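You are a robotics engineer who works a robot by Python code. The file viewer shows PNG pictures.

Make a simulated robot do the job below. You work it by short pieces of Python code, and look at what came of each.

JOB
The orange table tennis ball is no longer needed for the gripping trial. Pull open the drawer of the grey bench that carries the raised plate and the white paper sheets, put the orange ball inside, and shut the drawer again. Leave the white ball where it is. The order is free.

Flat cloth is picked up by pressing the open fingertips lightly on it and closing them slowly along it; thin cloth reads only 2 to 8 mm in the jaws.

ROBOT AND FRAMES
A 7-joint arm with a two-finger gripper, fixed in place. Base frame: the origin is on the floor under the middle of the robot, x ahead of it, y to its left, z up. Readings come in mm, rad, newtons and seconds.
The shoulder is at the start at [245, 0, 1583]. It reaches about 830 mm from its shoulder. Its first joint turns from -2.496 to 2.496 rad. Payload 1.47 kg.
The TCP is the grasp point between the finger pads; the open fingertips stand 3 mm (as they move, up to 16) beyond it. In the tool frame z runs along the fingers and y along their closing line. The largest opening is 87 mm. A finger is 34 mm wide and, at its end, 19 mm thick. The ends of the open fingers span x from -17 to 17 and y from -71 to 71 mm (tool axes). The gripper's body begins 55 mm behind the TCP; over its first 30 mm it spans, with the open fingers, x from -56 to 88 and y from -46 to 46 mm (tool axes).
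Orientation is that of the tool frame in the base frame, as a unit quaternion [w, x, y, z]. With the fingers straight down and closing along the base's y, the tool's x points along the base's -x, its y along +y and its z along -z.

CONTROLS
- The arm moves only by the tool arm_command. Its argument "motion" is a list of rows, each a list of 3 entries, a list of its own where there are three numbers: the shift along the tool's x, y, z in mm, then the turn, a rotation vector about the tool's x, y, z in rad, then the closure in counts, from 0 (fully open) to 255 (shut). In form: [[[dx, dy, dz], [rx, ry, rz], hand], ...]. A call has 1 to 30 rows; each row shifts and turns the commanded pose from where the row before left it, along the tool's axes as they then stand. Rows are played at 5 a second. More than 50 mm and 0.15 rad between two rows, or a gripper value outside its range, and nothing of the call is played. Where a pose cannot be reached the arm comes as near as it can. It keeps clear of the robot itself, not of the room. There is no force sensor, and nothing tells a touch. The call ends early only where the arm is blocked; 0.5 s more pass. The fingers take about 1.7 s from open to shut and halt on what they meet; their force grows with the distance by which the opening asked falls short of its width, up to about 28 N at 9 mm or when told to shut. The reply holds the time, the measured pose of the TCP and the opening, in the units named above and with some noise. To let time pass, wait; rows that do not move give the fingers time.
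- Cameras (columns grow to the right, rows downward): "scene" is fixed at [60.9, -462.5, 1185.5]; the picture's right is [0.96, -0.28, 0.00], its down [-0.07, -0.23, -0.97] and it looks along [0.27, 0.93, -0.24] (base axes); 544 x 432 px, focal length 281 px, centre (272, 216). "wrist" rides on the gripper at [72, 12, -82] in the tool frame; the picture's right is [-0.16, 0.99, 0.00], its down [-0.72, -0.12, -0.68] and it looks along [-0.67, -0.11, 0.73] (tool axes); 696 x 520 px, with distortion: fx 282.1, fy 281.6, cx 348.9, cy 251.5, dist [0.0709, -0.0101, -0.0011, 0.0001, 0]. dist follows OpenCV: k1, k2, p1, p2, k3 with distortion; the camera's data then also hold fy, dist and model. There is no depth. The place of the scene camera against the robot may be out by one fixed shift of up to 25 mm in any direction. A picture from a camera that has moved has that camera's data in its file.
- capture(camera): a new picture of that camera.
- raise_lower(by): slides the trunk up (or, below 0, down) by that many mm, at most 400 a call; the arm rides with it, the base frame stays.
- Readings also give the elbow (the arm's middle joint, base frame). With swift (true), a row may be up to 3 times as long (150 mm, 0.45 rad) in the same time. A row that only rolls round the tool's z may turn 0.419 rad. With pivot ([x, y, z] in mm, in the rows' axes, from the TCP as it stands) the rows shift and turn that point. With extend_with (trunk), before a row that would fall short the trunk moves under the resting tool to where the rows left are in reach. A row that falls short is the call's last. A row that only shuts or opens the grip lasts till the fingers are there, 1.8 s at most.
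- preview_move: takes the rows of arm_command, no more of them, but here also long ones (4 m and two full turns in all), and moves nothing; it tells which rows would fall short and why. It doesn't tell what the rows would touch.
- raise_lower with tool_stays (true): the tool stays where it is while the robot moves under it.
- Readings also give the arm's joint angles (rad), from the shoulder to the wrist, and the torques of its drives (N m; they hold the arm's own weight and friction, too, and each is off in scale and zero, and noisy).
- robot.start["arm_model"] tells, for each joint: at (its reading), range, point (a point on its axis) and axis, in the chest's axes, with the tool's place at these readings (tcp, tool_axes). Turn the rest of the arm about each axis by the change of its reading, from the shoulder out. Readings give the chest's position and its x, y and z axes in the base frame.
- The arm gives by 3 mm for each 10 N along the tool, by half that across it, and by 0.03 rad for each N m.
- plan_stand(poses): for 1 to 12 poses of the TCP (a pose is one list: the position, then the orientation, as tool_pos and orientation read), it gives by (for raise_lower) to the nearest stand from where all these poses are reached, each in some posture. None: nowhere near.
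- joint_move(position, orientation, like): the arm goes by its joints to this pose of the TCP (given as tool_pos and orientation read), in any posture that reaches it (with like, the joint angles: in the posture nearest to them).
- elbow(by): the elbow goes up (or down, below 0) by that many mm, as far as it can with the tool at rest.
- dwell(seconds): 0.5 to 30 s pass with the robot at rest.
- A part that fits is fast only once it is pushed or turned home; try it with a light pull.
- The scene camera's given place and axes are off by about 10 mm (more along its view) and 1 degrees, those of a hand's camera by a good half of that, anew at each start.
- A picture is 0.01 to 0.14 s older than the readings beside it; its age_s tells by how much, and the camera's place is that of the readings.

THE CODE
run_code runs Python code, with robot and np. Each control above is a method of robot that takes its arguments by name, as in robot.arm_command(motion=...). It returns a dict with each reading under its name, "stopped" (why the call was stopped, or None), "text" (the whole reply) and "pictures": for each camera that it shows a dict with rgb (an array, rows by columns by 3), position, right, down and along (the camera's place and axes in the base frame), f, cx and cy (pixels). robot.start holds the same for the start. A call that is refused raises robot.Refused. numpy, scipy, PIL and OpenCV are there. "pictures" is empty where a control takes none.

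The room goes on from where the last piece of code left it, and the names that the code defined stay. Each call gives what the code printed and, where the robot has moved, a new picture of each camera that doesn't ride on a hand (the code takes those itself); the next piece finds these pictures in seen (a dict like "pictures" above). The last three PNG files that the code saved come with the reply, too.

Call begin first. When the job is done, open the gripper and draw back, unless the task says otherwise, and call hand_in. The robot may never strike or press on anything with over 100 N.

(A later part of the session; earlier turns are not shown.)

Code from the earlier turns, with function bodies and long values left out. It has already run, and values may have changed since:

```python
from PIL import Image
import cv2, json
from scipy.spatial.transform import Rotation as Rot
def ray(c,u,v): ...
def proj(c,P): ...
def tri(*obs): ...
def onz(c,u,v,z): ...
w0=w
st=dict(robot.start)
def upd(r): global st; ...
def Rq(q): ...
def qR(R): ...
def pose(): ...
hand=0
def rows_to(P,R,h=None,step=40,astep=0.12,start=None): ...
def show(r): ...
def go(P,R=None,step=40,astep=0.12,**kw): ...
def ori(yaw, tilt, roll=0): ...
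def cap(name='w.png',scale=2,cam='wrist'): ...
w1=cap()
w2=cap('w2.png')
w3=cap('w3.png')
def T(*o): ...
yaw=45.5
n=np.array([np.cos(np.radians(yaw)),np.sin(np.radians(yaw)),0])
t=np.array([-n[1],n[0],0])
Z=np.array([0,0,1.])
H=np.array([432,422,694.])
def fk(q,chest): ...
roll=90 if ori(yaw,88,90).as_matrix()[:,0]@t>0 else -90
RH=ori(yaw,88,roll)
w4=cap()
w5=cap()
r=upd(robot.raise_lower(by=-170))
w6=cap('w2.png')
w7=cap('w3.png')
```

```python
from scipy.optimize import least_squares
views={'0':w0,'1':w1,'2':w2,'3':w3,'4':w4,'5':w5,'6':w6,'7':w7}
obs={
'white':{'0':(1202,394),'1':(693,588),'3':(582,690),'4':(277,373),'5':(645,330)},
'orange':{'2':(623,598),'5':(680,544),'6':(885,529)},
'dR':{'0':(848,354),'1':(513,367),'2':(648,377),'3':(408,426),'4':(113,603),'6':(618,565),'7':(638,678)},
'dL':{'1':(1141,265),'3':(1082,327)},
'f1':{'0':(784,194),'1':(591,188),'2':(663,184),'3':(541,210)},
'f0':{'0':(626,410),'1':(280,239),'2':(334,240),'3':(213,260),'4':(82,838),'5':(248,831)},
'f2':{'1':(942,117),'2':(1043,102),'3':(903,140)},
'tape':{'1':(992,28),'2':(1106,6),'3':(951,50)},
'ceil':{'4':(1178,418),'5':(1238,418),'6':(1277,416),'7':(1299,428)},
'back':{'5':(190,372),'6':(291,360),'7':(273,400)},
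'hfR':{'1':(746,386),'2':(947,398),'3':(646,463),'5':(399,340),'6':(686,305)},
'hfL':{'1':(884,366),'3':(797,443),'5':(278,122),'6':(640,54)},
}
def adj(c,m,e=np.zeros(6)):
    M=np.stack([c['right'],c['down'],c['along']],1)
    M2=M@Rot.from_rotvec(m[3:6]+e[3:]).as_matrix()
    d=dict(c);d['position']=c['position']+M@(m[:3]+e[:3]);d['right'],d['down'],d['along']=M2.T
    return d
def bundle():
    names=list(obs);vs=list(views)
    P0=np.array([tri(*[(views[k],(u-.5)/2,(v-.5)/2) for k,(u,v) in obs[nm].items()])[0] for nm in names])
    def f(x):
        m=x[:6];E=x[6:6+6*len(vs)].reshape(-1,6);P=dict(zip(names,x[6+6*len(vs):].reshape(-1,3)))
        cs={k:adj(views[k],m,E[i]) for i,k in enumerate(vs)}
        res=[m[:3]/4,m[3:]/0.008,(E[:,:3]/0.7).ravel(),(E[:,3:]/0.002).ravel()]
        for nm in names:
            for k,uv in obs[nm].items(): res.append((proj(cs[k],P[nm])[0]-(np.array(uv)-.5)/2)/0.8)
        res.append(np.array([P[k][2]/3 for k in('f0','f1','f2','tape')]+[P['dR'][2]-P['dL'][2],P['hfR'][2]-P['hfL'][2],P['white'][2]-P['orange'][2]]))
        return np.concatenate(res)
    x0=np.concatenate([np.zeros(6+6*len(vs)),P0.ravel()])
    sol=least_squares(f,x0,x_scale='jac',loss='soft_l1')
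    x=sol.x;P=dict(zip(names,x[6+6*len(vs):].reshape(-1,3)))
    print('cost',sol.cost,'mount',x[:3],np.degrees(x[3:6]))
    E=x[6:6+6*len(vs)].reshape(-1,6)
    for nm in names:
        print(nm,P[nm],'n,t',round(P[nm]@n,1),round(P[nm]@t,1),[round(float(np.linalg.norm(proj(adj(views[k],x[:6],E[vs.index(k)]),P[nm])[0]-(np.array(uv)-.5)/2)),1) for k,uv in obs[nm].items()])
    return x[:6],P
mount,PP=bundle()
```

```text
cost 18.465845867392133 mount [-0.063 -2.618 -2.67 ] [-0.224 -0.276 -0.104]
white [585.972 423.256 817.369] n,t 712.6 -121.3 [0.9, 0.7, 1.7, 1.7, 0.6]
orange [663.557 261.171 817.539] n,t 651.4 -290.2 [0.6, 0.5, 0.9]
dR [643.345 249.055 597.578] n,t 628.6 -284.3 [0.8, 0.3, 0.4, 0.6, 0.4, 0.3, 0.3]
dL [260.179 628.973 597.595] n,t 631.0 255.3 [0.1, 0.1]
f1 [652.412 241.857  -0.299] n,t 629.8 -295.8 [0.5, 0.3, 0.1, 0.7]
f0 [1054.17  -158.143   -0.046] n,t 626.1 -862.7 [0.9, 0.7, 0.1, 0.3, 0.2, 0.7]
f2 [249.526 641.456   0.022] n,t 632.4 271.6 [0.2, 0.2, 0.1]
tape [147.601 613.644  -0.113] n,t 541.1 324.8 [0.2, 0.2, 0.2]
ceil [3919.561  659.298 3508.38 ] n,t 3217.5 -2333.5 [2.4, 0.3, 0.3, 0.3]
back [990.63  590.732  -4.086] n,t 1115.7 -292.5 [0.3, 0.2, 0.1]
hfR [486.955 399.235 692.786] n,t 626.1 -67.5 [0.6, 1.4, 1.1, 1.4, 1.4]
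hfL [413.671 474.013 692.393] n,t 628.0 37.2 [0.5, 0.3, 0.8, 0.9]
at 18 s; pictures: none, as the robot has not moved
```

```python
yaw=45.2
n=np.array([np.cos(np.radians(yaw)),np.sin(np.radians(yaw)),0]);t=np.array([-n[1],n[0],0])
def ntz(P): return np.array([P@n,P@t,P[2]])
def W(a,b,c): return n*a+t*b+Z*c
def OZ(c,u,v,z): return ntz(onz(adj(c,mount),(u-.5)/2,(v-.5)/2,z))
for k in PP: print(k,ntz(PP[k]))
print('bar',OZ(w5,315,250,692.6),OZ(w1,815,345,692.6),OZ(w2,1040,350,692.6),OZ(w3,720,422,692.6))
print('top edge',OZ(w1,700,440,797.5),OZ(w2,800,487,797.5),OZ(w3,700,528,797.5),OZ(w5,520,262,797.5))
def ON(c,u,v,nn):
    o,d=ray(adj(c,mount),(u-.5)/2,(v-.5)/2);return ntz(o+d*(nn-o@n)/(d@n))
print('bar z',ON(w7,714,260,603),ON(w6,662,190,603), 'dia',ON(w7,696,262,603),ON(w7,732,258,603))
print('top',ON(w7,1072,240,610),ON(w7,1000,240,610),ON(w6,893,200,610),ON(w6,845,200,610),'drawer top',ON(w6,826,551,630))
def grip(h,k=1):
    global hand
    hand=h
    r=upd(robot.arm_command(motion=[[[0,0,0],[0,0,0],h]]*k));show(r);return r
grip(255);wc=cap('w2.png')
grip(125);w8=cap('w3.png')
print(proj(adj(wc,mount),pose()[0])*2)
```

```text
white [ 713.226 -117.548  817.369]
orange [ 652.884 -286.811  817.539]
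dR [ 630.045 -281.006  597.578]
dL [629.632 258.581 597.595]
f1 [ 631.326 -292.512   -0.299]
f0 [ 630.591 -859.441   -0.046]
f2 [630.983 274.935   0.022]
tape [539.429 327.662  -0.113]
ceil [ 3229.675 -2316.641  3508.38 ]
back [1117.198 -286.672   -4.086]
hfR [626.411 -64.214 692.786]
hfL [627.833  40.477 692.393]
bar [600.983  -5.993 692.6  ] [600.39   -9.528 692.6  ] [601.242  -9.26  692.6  ] [602.771  -8.968 692.6  ]
top edge [595.321 -93.598 797.5  ] [ 597.454 -174.271  797.5  ] [594.081 -20.529 797.5  ] [578.352 -15.885 797.5  ]
bar z [603.      5.201 693.52 ] [603.     -3.146 694.038] dia [603.      5.429 687.91 ] [603.      4.966 699.085]
top [610.     -8.969 800.018] [610.     -5.329 779.576] [610.    -24.843 796.269] [610.    -21.371 775.087] drawer top [ 630.    -282.599  768.976]
stopped None pos [362.4, 353.8, 692.5] q [0.26, 0.271, 0.666, 0.645] w 0.0 
 j [-1.358, -0.087, -0.325, 0.431, 0.747, 0.159, 0.237] elbow [158.2, 55.0, 722.8] 
 tq [0.2, 5.37, -1.17, 3.45, -0.81, 0.2, 0.02] [-403.0, 837.0]
stopped None pos [362.4, 353.9, 692.6] q [0.26, 0.271, 0.666, 0.645] w 46.4 
 j [-1.358, -0.087, -0.325, 0.431, 0.747, 0.159, 0.237] elbow [158.2, 55.0, 722.8] 
 tq [0.18, 5.33, -1.06, 3.37, -0.82, 0.27, 0.0] [-403.0, 837.0]
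[[704.93  499.606]]
at 21 s; pictures: scene, w2.png, w3.png
```

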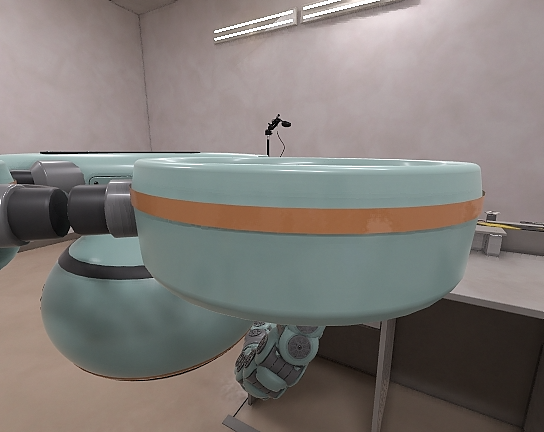

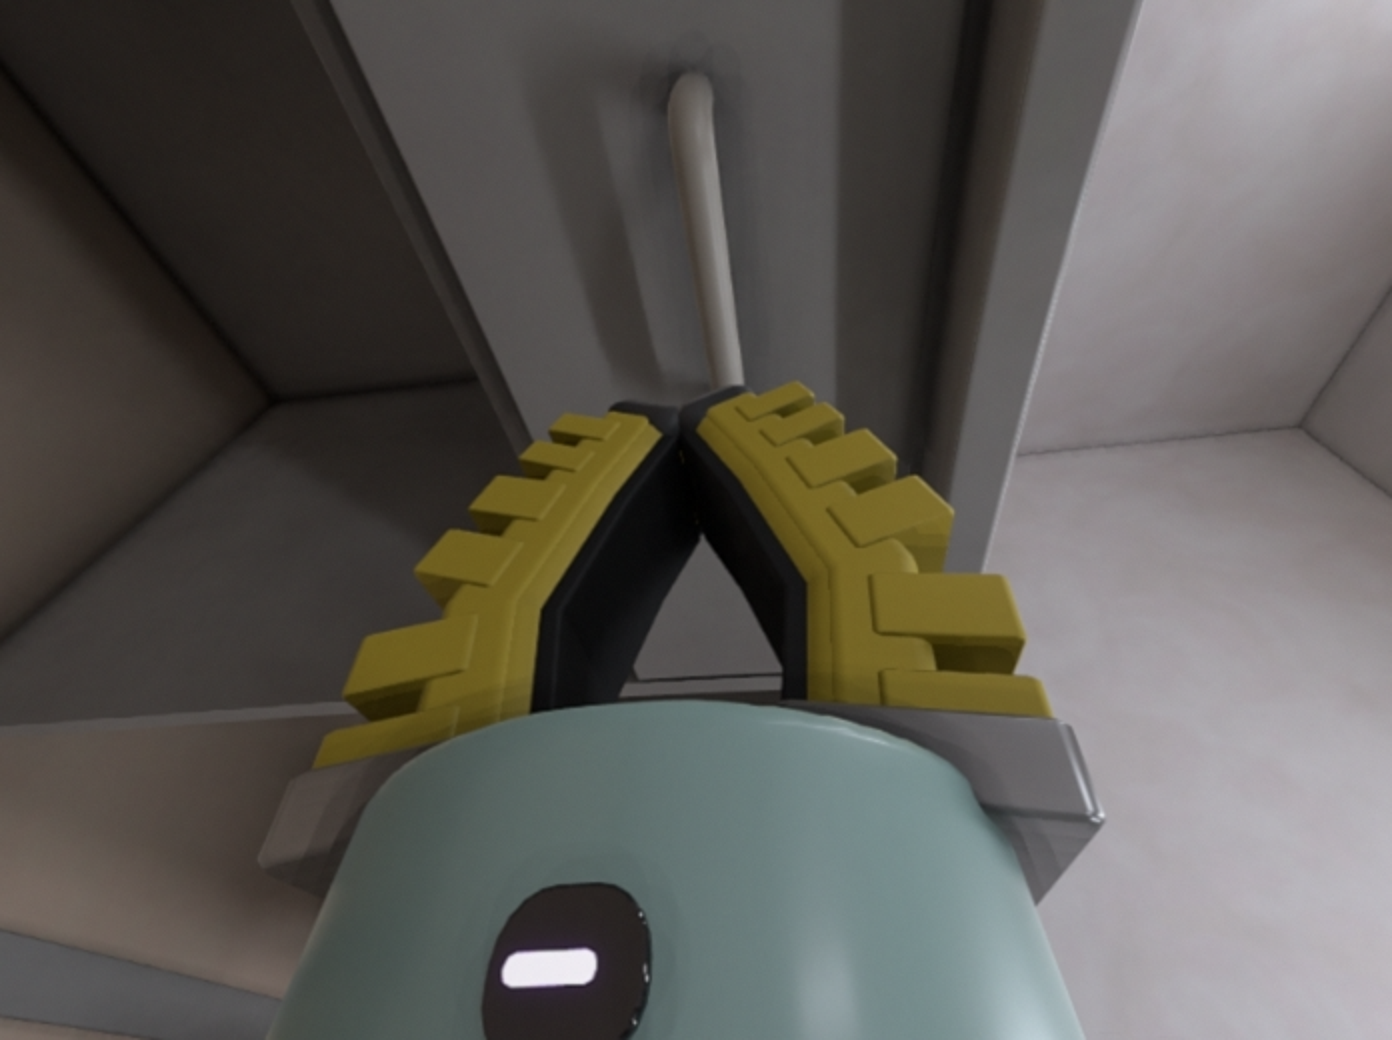

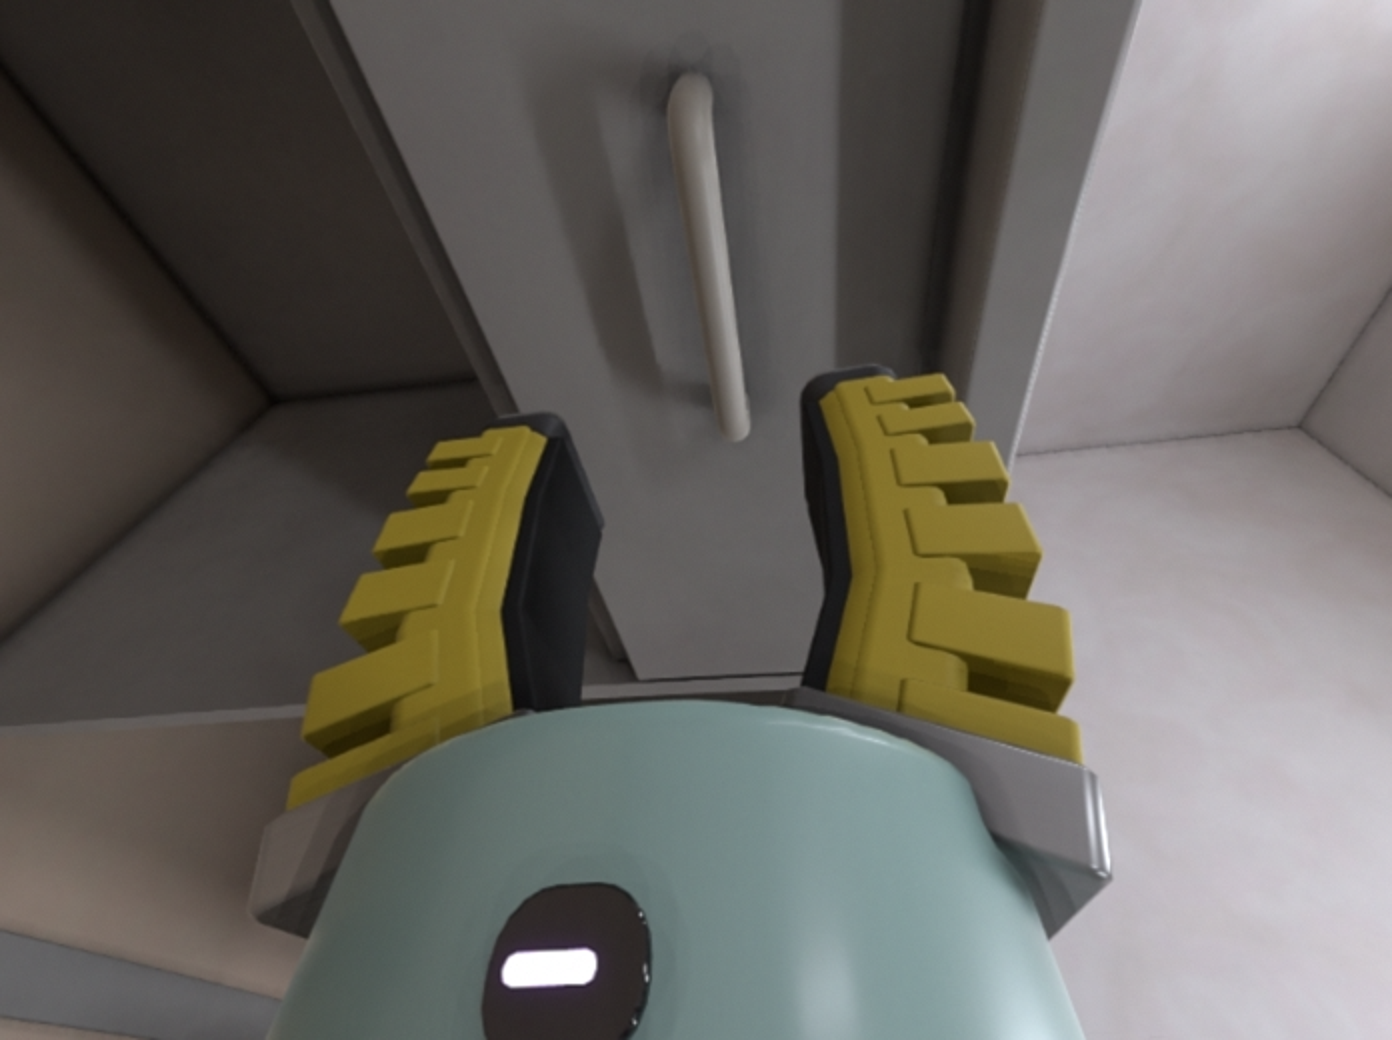

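```python
def settle(s=0.6):
    r=upd(robot.dwell(seconds=s));p,R=pose();print('ntz',ntz(p),'w',r['grip_width'],'tq',r['joint torques']);return r
RH=ori(yaw,89,90)
go(W(566,-12,694),RH,step=20);settle();w9=cap()
print(np.degrees((pose()[1]*RH.inv()).as_rotvec()))
def mark(c,pts,name='m.png'):
    im=cv2.resize(c['rgb'],None,fx=2,fy=2,interpolation=cv2.INTER_CUBIC)
    for p in proj(adj(c,mount),np.array(pts)): cv2.circle(im,(int(p[0]*2+1),int(p[1]*2+1)),4,(255,0,0),-1)
    Image.fromarray(im).save(name)
mark(w9,[W(601,a,693) for a in (-55,-30,-12,10,32)]+[PP['dR'],PP['hfL'],PP['hfR']],'w.png')
```

```text
stopped None pos [407.3, 388.6, 694.9] q [0.268, 0.271, 0.661, 0.647] w 46.4 
 j [-1.169, -0.035, -0.278, 0.391, 0.792, 0.131, 0.246] elbow [190.9, 94.6, 716.2] 
 tq [0.56, 6.58, -1.78, 3.76, -0.75, 0.15, -0.04] [-403.0, 837.0]
ntz [563.161 -15.047 695.1  ] w 46.4 tq [0.14, 6.53, -1.51, 3.62, -0.69, 0.2, 0.01]
[-0.246 -0.048  0.011]
at 23 s; pictures: scene, w.png
```

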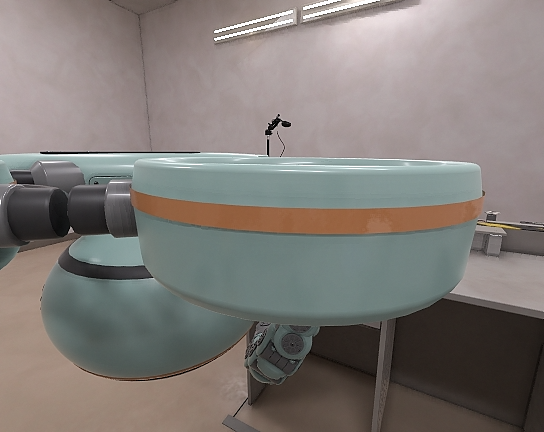

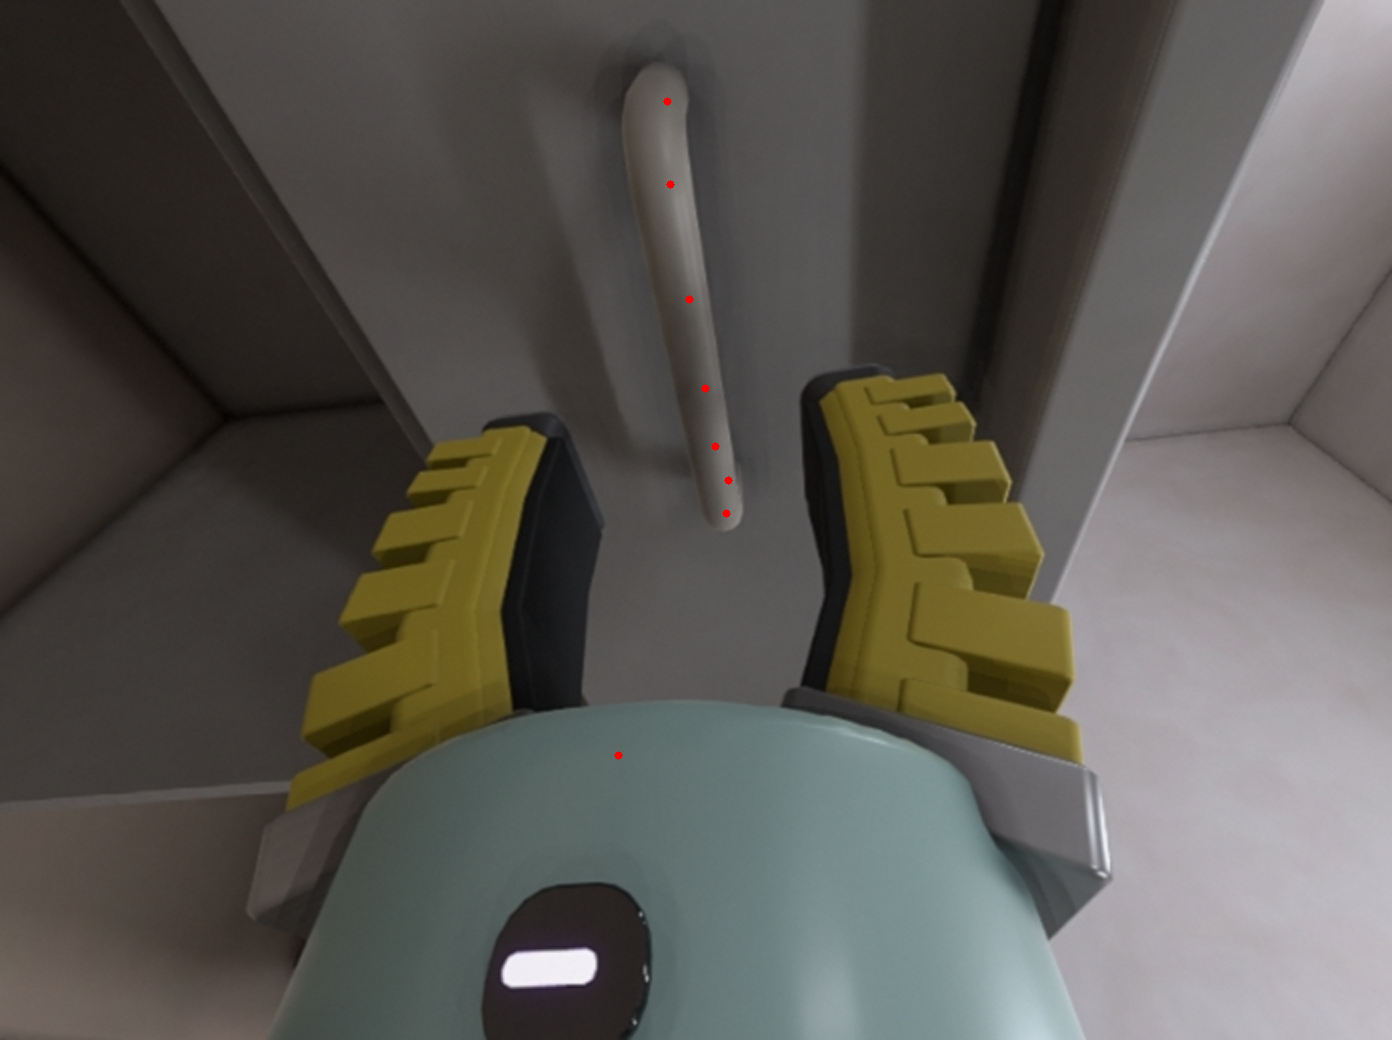

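```python
go(W(604,-12,693.5),RH,step=10);settle();w10=cap()
mark(w10,[W(601,a,693) for a in (-55,-30,-12,10,32)]+[PP['hfL'],PP['hfR']],'w.png')
```

```text
stopped None pos [434.4, 421.8, 691.6] q [0.268, 0.271, 0.661, 0.647] w 46.4 
 j [-1.086, 0.017, -0.243, 0.342, 0.826, 0.136, 0.284] elbow [219.6, 128.2, 711.8] 
 tq [0.73, 7.68, -1.78, 3.69, -0.78, 0.42, -0.03] [-403.0, 837.0]
ntz [605.247 -11.447 691.7  ] w 46.4 tq [0.2, 7.79, -1.78, 3.81, -0.71, 0.26, 0.0]
at 25 s; pictures: scene, w.png
```

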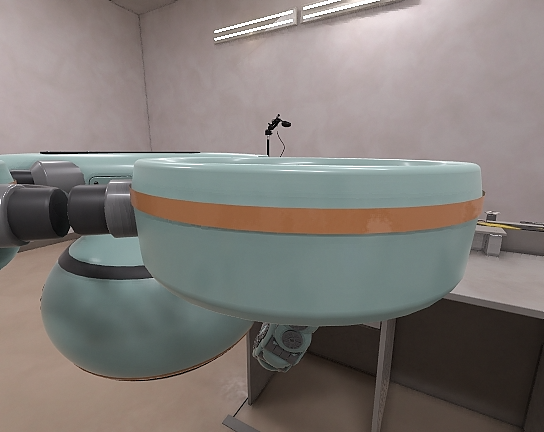

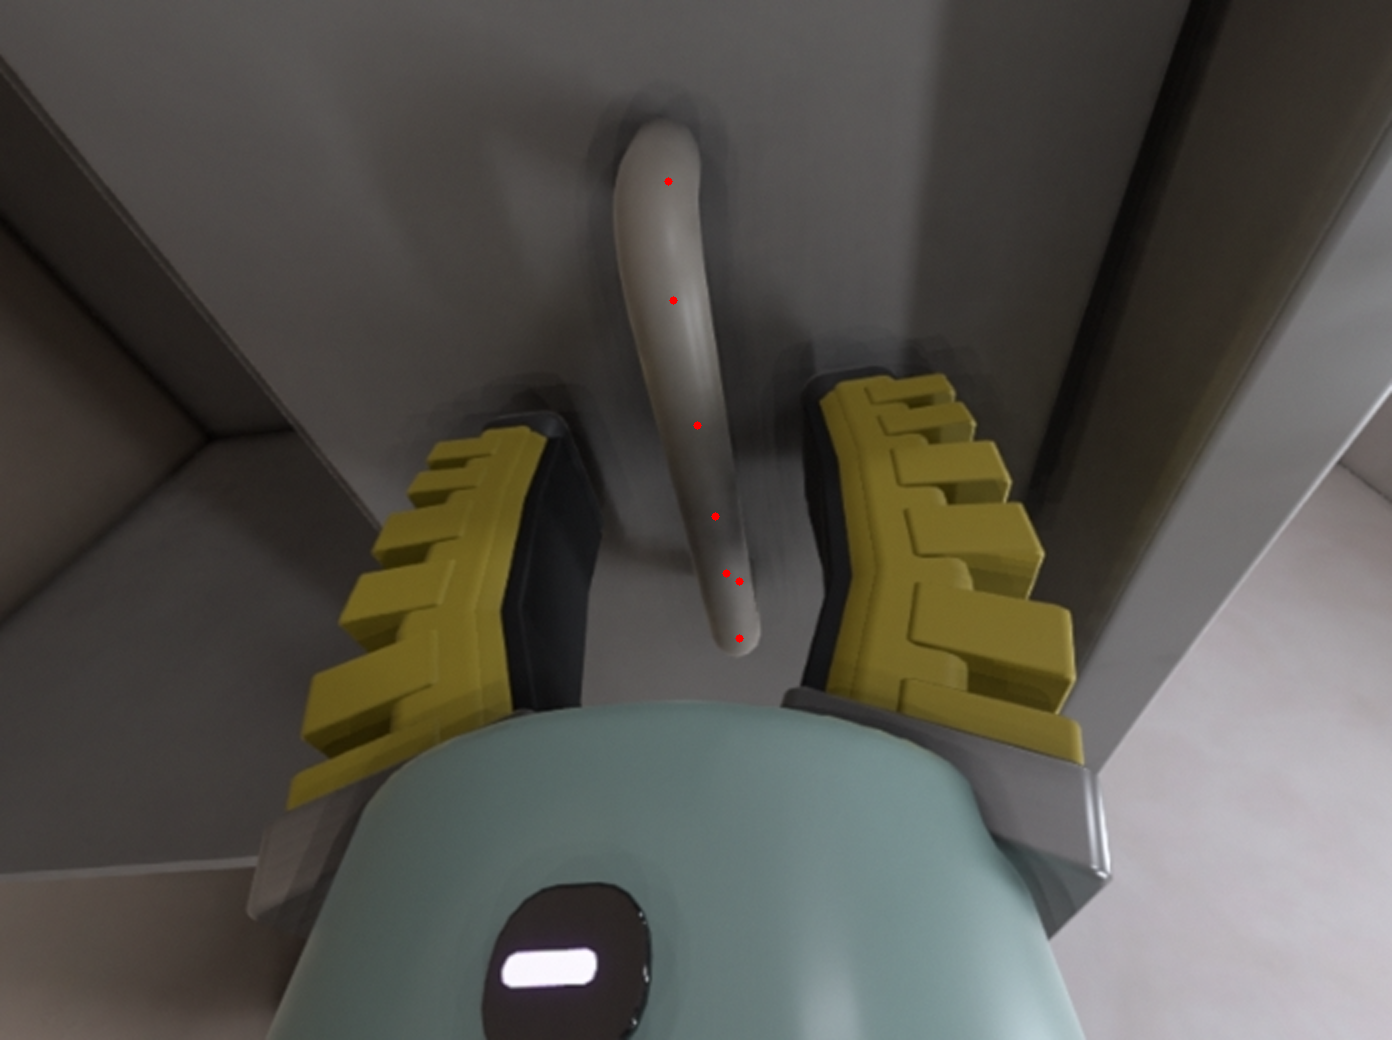

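```python
go(pose()[0]+Z*2,pose()[1]);grip(255);settle();cap('w2.png')
go(pose()[0]-n*30,pose()[1],step=6);settle();w11=cap('w3.png')
```

```text
stopped None pos [433.4, 420.8, 693.8] q [0.268, 0.271, 0.661, 0.647] w 46.4 
 j [-1.077, 0.016, -0.25, 0.346, 0.822, 0.131, 0.269] elbow [217.4, 127.9, 716.1] 
 tq [0.49, 7.92, -1.78, 3.62, -0.7, 0.31, -0.01] [-403.0, 837.0]
stopped None pos [435.2, 422.5, 694.0] q [0.27, 0.273, 0.659, 0.647] w 0.5 
 j [-1.079, 0.017, -0.251, 0.342, 0.82, 0.136, 0.271] elbow [218.3, 130.3, 715.6] 
 tq [-0.17, 1.82, -1.13, -0.7, -0.47, 0.54, 0.01] [-403.0, 837.0]
ntz [606.309 -11.097 694.   ] w 0.5 tq [0.02, 2.47, -1.79, 0.46, -0.53, 0.32, 0.03]
stopped None pos [414.6, 400.7, 694.5] q [0.27, 0.274, 0.657, 0.648] w 0.1 
 j [-1.143, -0.017, -0.271, 0.374, 0.789, 0.138, 0.265] elbow [198.5, 105.9, 714.3] 
 tq [-0.85, 1.36, -2.19, -0.03, -0.62, -0.11, 0.0] [-403.0, 837.0]
ntz [576.325 -11.841 694.5  ] w 0.1 tq [-0.43, 1.67, -2.02, -0.51, -0.6, -0.18, -0.01]
at 29 s; pictures: scene, w2.png, w3.png
```

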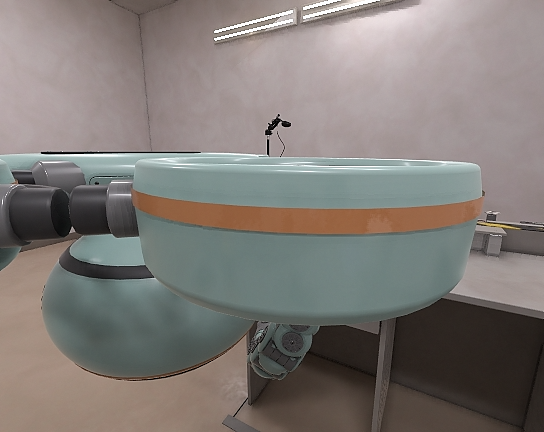

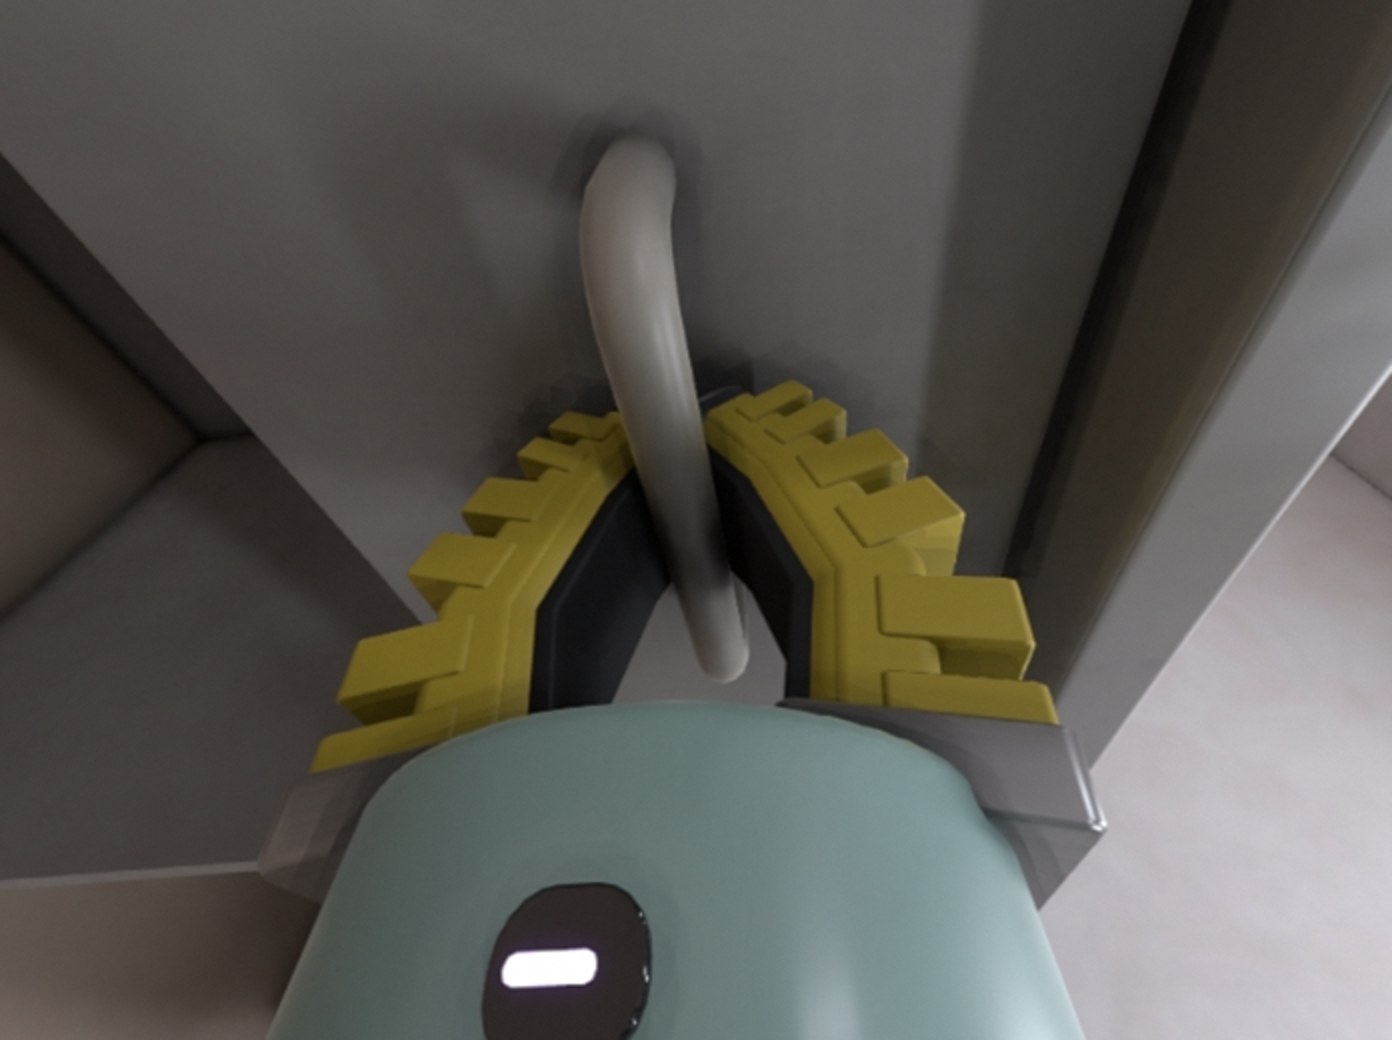

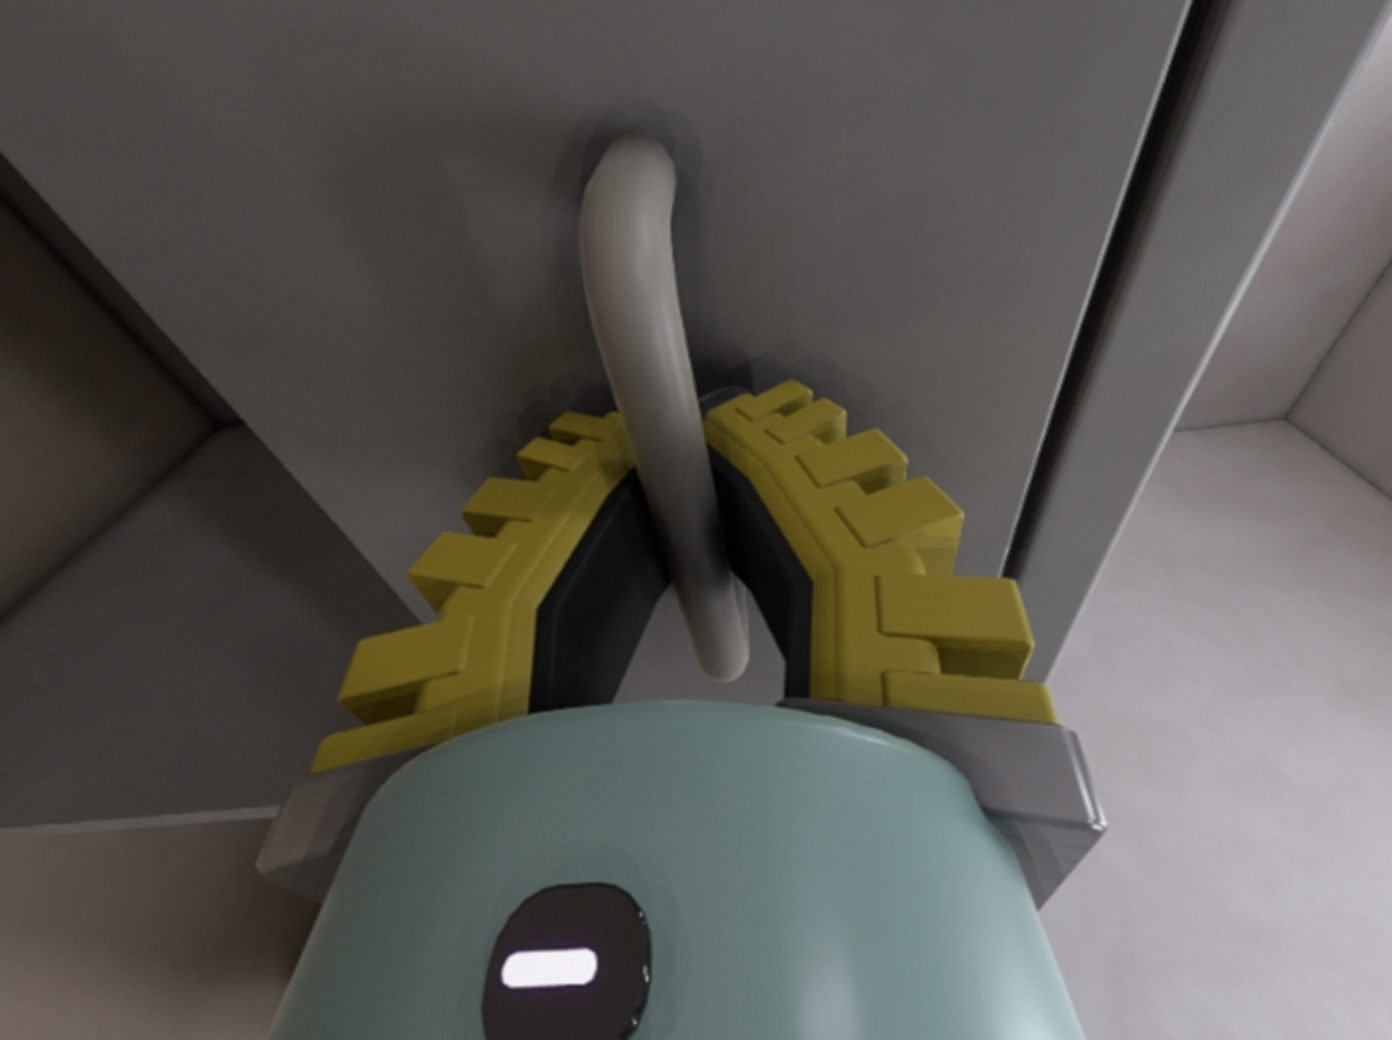

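```python
for k in range(5):
    p,R=pose();r=go(p-n*40,R,step=10);settle(0.5)
    if r['stopped'] or abs((p-pose()[0])@n-40)>5 or st['grip_width']>4: break
w12=cap('w3.png');print(st['chest position'],st['chest axes'])
```

```text
stopped None pos [386.8, 373.4, 694.7] q [0.269, 0.273, 0.658, 0.648] w 0.1 
 j [-1.251, -0.059, -0.297, 0.408, 0.749, 0.148, 0.265] elbow [173.5, 77.4, 717.6] 
 tq [-0.72, 5.2, -1.87, 4.84, -1.01, 0.53, 0.06] [-403.0, 837.0]
ntz [537.506 -11.352 694.7  ] w 0.1 tq [-0.35, 5.57, -1.56, 3.94, -0.93, 0.48, 0.0]
stopped None pos [358.7, 344.5, 695.1] q [0.27, 0.274, 0.657, 0.648] w 0.1 
 j [-1.396, -0.093, -0.325, 0.431, 0.703, 0.178, 0.283] elbow [157.8, 45.1, 719.3] 
 tq [-0.82, 8.9, -0.88, 4.95, -1.45, -0.74, 0.05] [-403.0, 837.0]
ntz [497.199 -11.777 695.1  ] w 0.1 tq [-1.02, 8.36, -1.13, 5.19, -1.44, -0.73, 0.01]
stopped None pos [330.0, 316.1, 694.9] q [0.268, 0.273, 0.657, 0.649] w 0.1 
 j [-1.562, -0.122, -0.363, 0.45, 0.651, 0.216, 0.307] elbow [142.6, 11.6, 726.1] 
 tq [-0.15, 5.03, -0.54, 4.03, -1.35, 0.59, 0.06] [-403.0, 837.0]
ntz [456.825 -11.423 694.9  ] w 0.1 tq [0.14, 3.81, -0.84, 4.61, -1.23, 1.2, -0.02]
stopped None pos [301.7, 288.2, 694.2] q [0.269, 0.274, 0.658, 0.648] w 0.1 
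 j [-1.778, -0.14, -0.401, 0.459, 0.634, 0.274, 0.3] elbow [137.8, -20.2, 729.2] 
 tq [-0.43, 2.76, -0.58, 5.35, -1.77, 1.76, 0.05] [-403.0, 837.0]
ntz [417.086 -11.002 694.2  ] w 0.1 tq [0.03, 2.9, -0.49, 5.22, -1.69, 1.82, -0.01]
stopped None pos [272.8, 259.0, 695.1] q [0.269, 0.273, 0.657, 0.649] w 0.1 
 j [-1.962, -0.148, -0.456, 0.454, 0.56, 0.333, 0.337] elbow [131.8, -46.0, 740.3] 
 tq [0.2, 6.91, 0.56, 6.94, -2.57, 1.06, 0.0] [-403.0, 837.0]
ntz [376.073 -11.142 695.1  ] w 0.1 tq [0.12, 7.55, 0.59, 7.39, -2.7, 1.42, 0.02]
[1.0, -0.3, 1027.9] [[1.0, 0.0, -0.0001], [0.0, 1.0, -0.0001], [0.0001, 0.0001, 1.0]]
at 39 s; pictures: scene, w3.png
```

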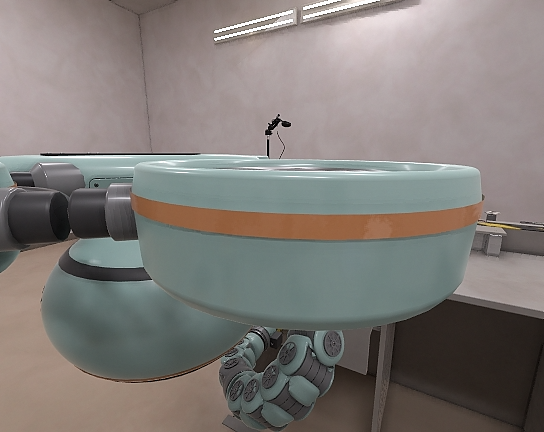

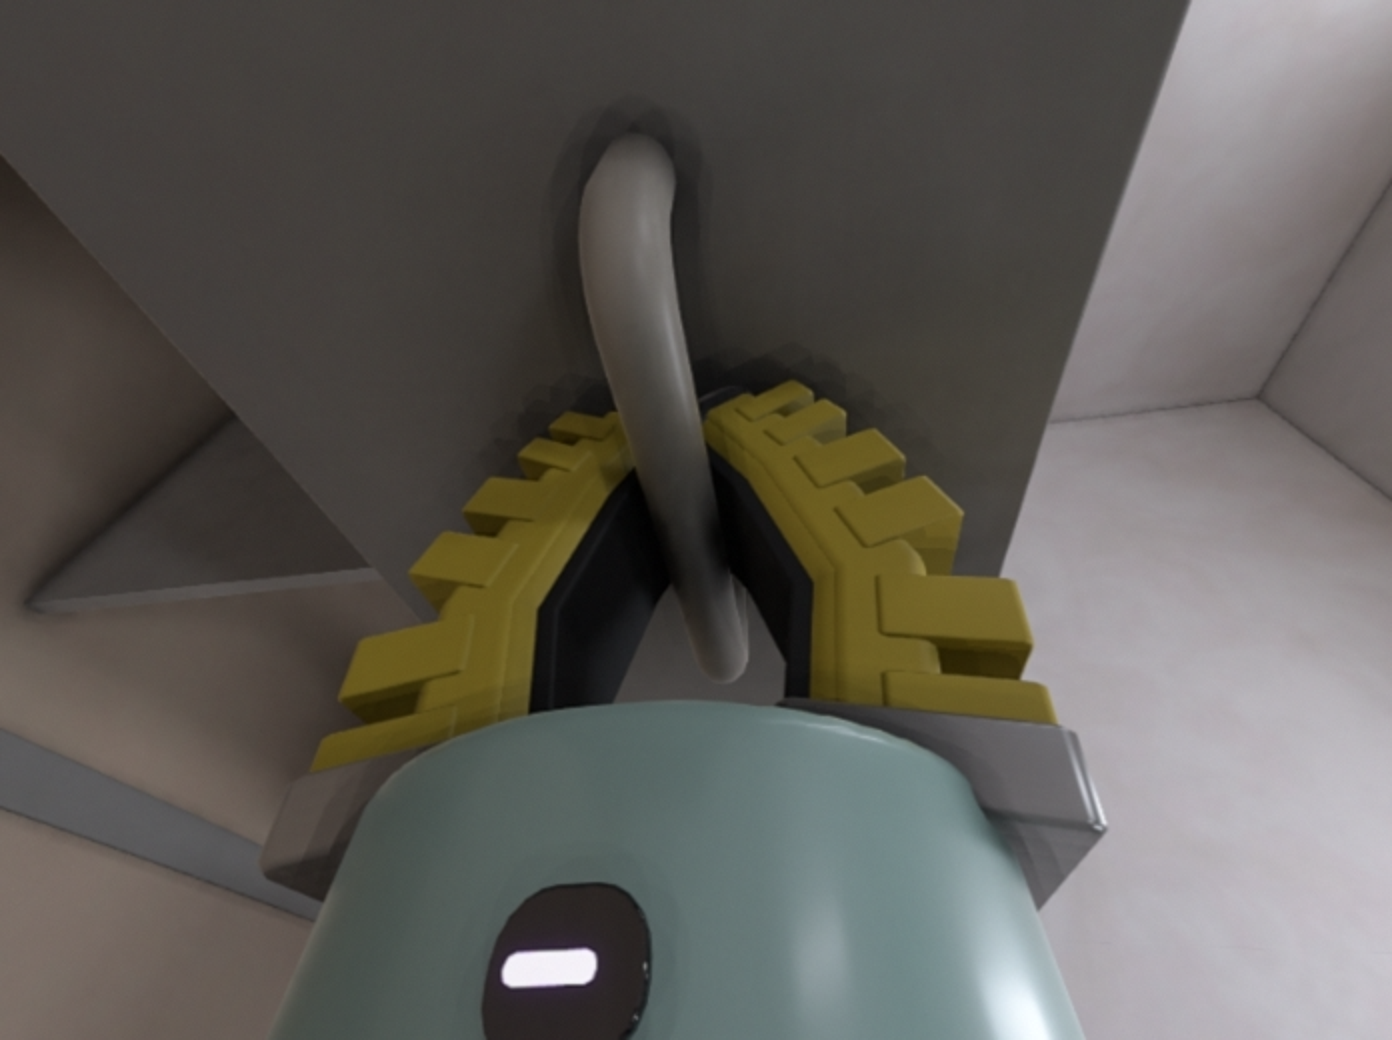

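```python
p,R=pose()
print(robot.preview_move(motion=rows_to(p-n*75,R))['text'])
go(p-n*25,R,step=8);settle(0.5);n_open=ntz(pose()[0])[0]
grip(125);settle(0.5);cap('w2.png')
p,R=pose();go(p-n*45,R,step=12);settle(0.5);w13=cap('w3.png')
```

```text
every row is in reach
stopped None pos [256.6, 241.9, 693.8] q [0.269, 0.273, 0.657, 0.649] w 0.1 
 j [-2.058, -0.15, -0.485, 0.443, 0.515, 0.374, 0.363] elbow [131.6, -59.9, 745.1] 
 tq [-0.04, 1.46, -1.45, -0.21, -1.47, -0.11, -0.06] [-403.0, 837.0]
ntz [352.454 -11.625 693.8  ] w 0.1 tq [-0.2, 0.61, -1.94, -1.03, -1.12, -0.21, -0.02]
stopped None pos [252.9, 240.7, 693.7] q [0.269, 0.273, 0.657, 0.649] w 45.4 
 j [-2.061, -0.15, -0.487, 0.442, 0.515, 0.375, 0.367] elbow [131.3, -61.6, 747.1] 
 tq [0.5, 3.48, -0.74, 2.59, -1.64, 0.34, 0.0] [-403.0, 837.0]
ntz [348.925  -9.915 693.7  ] w 45.4 tq [0.27, 3.25, -0.94, 2.47, -1.66, 0.34, 0.01]
stopped None pos [223.9, 208.4, 696.4] q [0.269, 0.273, 0.658, 0.649] w 45.4 
 j [-2.211, -0.148, -0.546, 0.419, 0.435, 0.447, 0.405] elbow [124.9, -83.2, 760.1] 
 tq [0.65, 3.26, -1.19, 1.96, -1.72, 0.38, -0.02] [-403.0, 837.0]
ntz [305.925 -12.028 696.4  ] w 45.4 tq [0.25, 3.0, -1.39, 1.98, -1.83, 0.32, 0.01]
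at 44 s; pictures: scene, w2.png, w3.png
```

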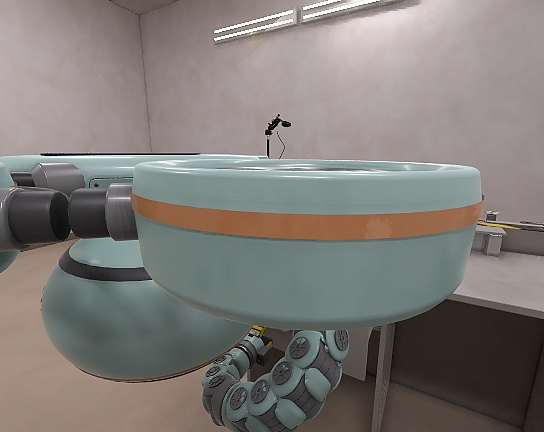

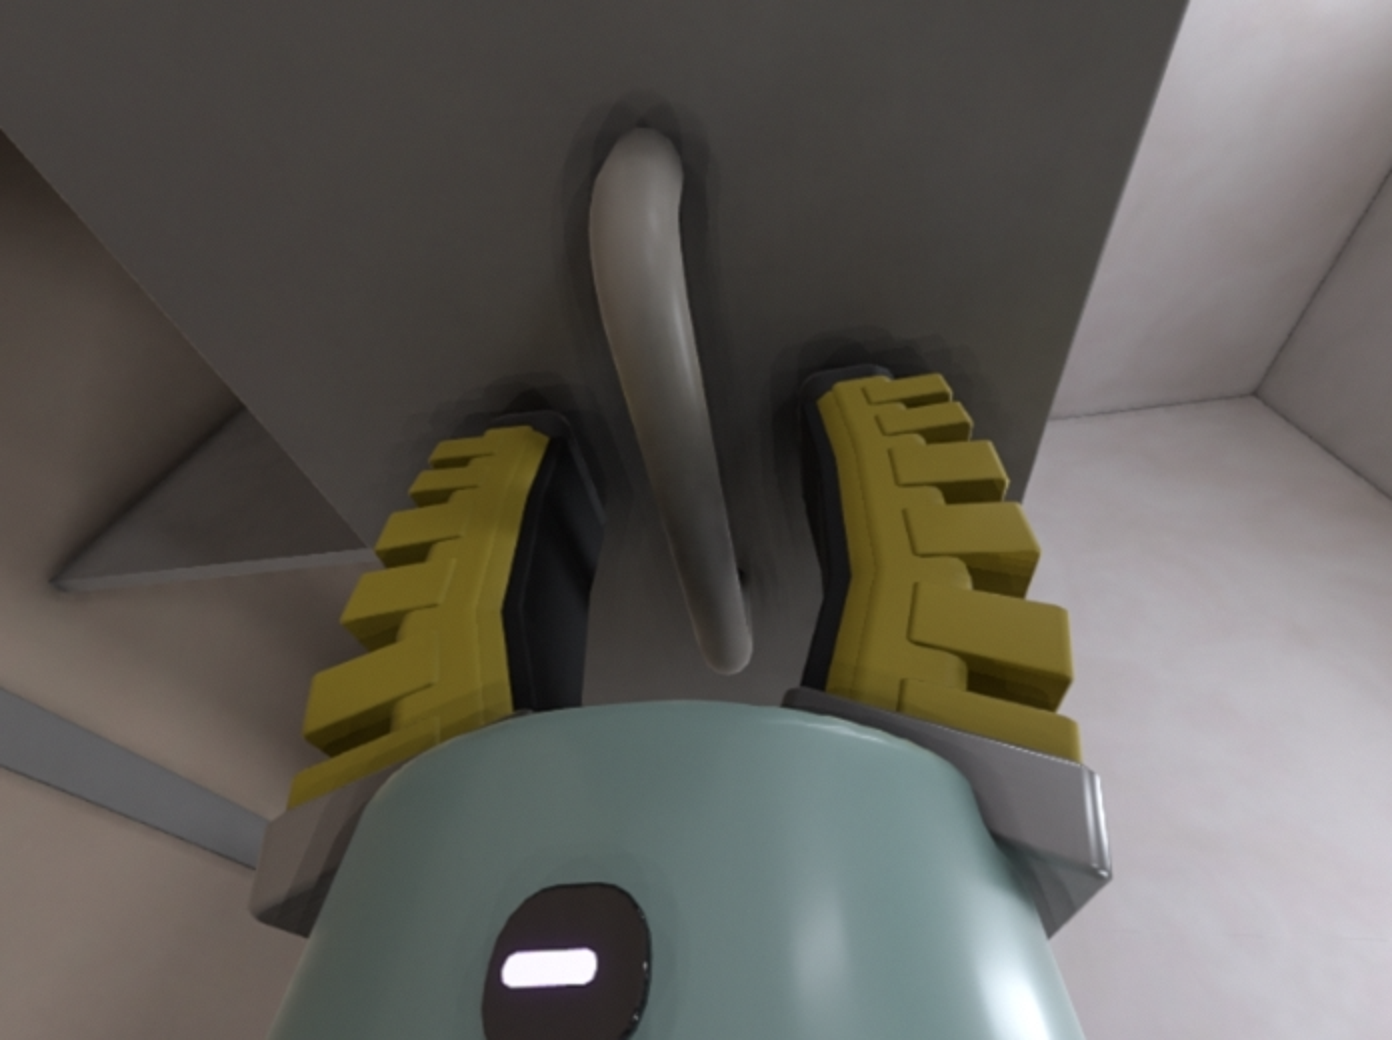

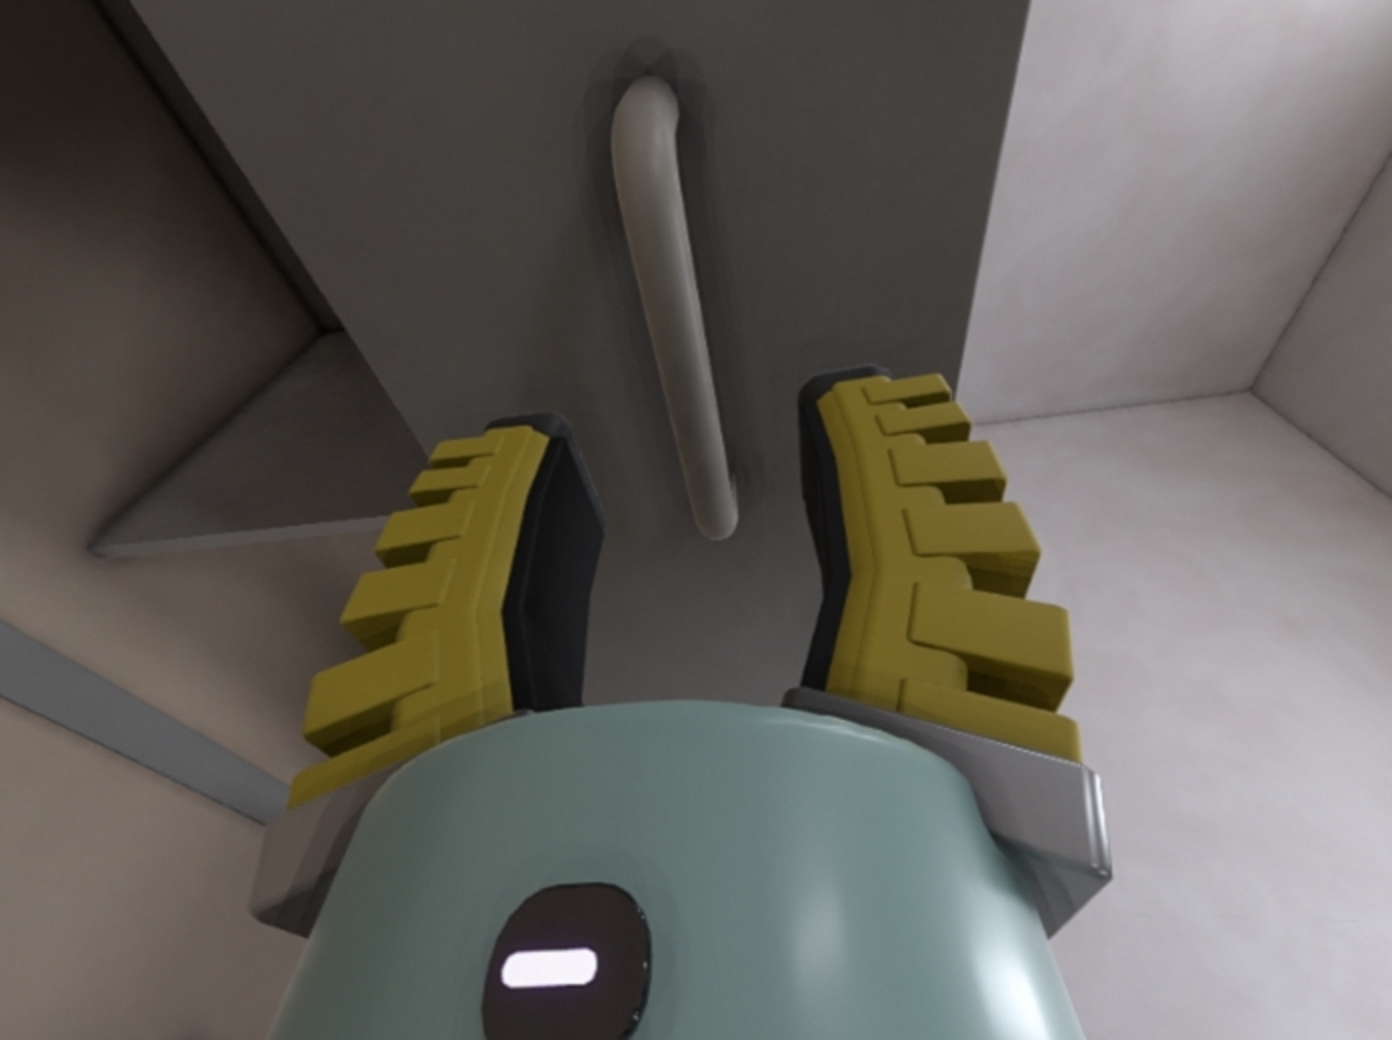

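```python
j_open=st['joint angles']
r=upd(robot.raise_lower(by=350));show(r);settle(0.5)
RD=ori(yaw,0,0)
print(robot.preview_move(motion=rows_to(W(440,-100,960),RD))['text'])
w14=cap()
```

```text
stopped None pos [223.9, 208.7, 1045.1] q [0.268, 0.273, 0.658, 0.649] w 45.4 
 j [-2.227, -0.147, -0.543, 0.421, 0.454, 0.45, 0.393] elbow [126.7, -84.0, 1106.9] 
 tq [-0.2, 3.43, -1.53, 2.01, -1.93, 0.39, -0.04] [-753.0, 487.0]
ntz [ 305.785  -11.745 1045.5  ] w 45.4 tq [0.2, 3.21, -1.37, 1.99, -1.86, 0.37, 0.02]
would fall short: row 3, 4, 5, 6, 7, 8, 9, 10, 11, 12, 13, 14, 15, 16, 17, 18 (row 3: joint 1, 3 at its end (1 is at the shoulder); short by 4.0 mm and 0.052 rad; another posture of the arm reaches the last pose; with extend_with the robot looks for a place from which the rows are in reach)
at 49 s; pictures: scene, w.png
```

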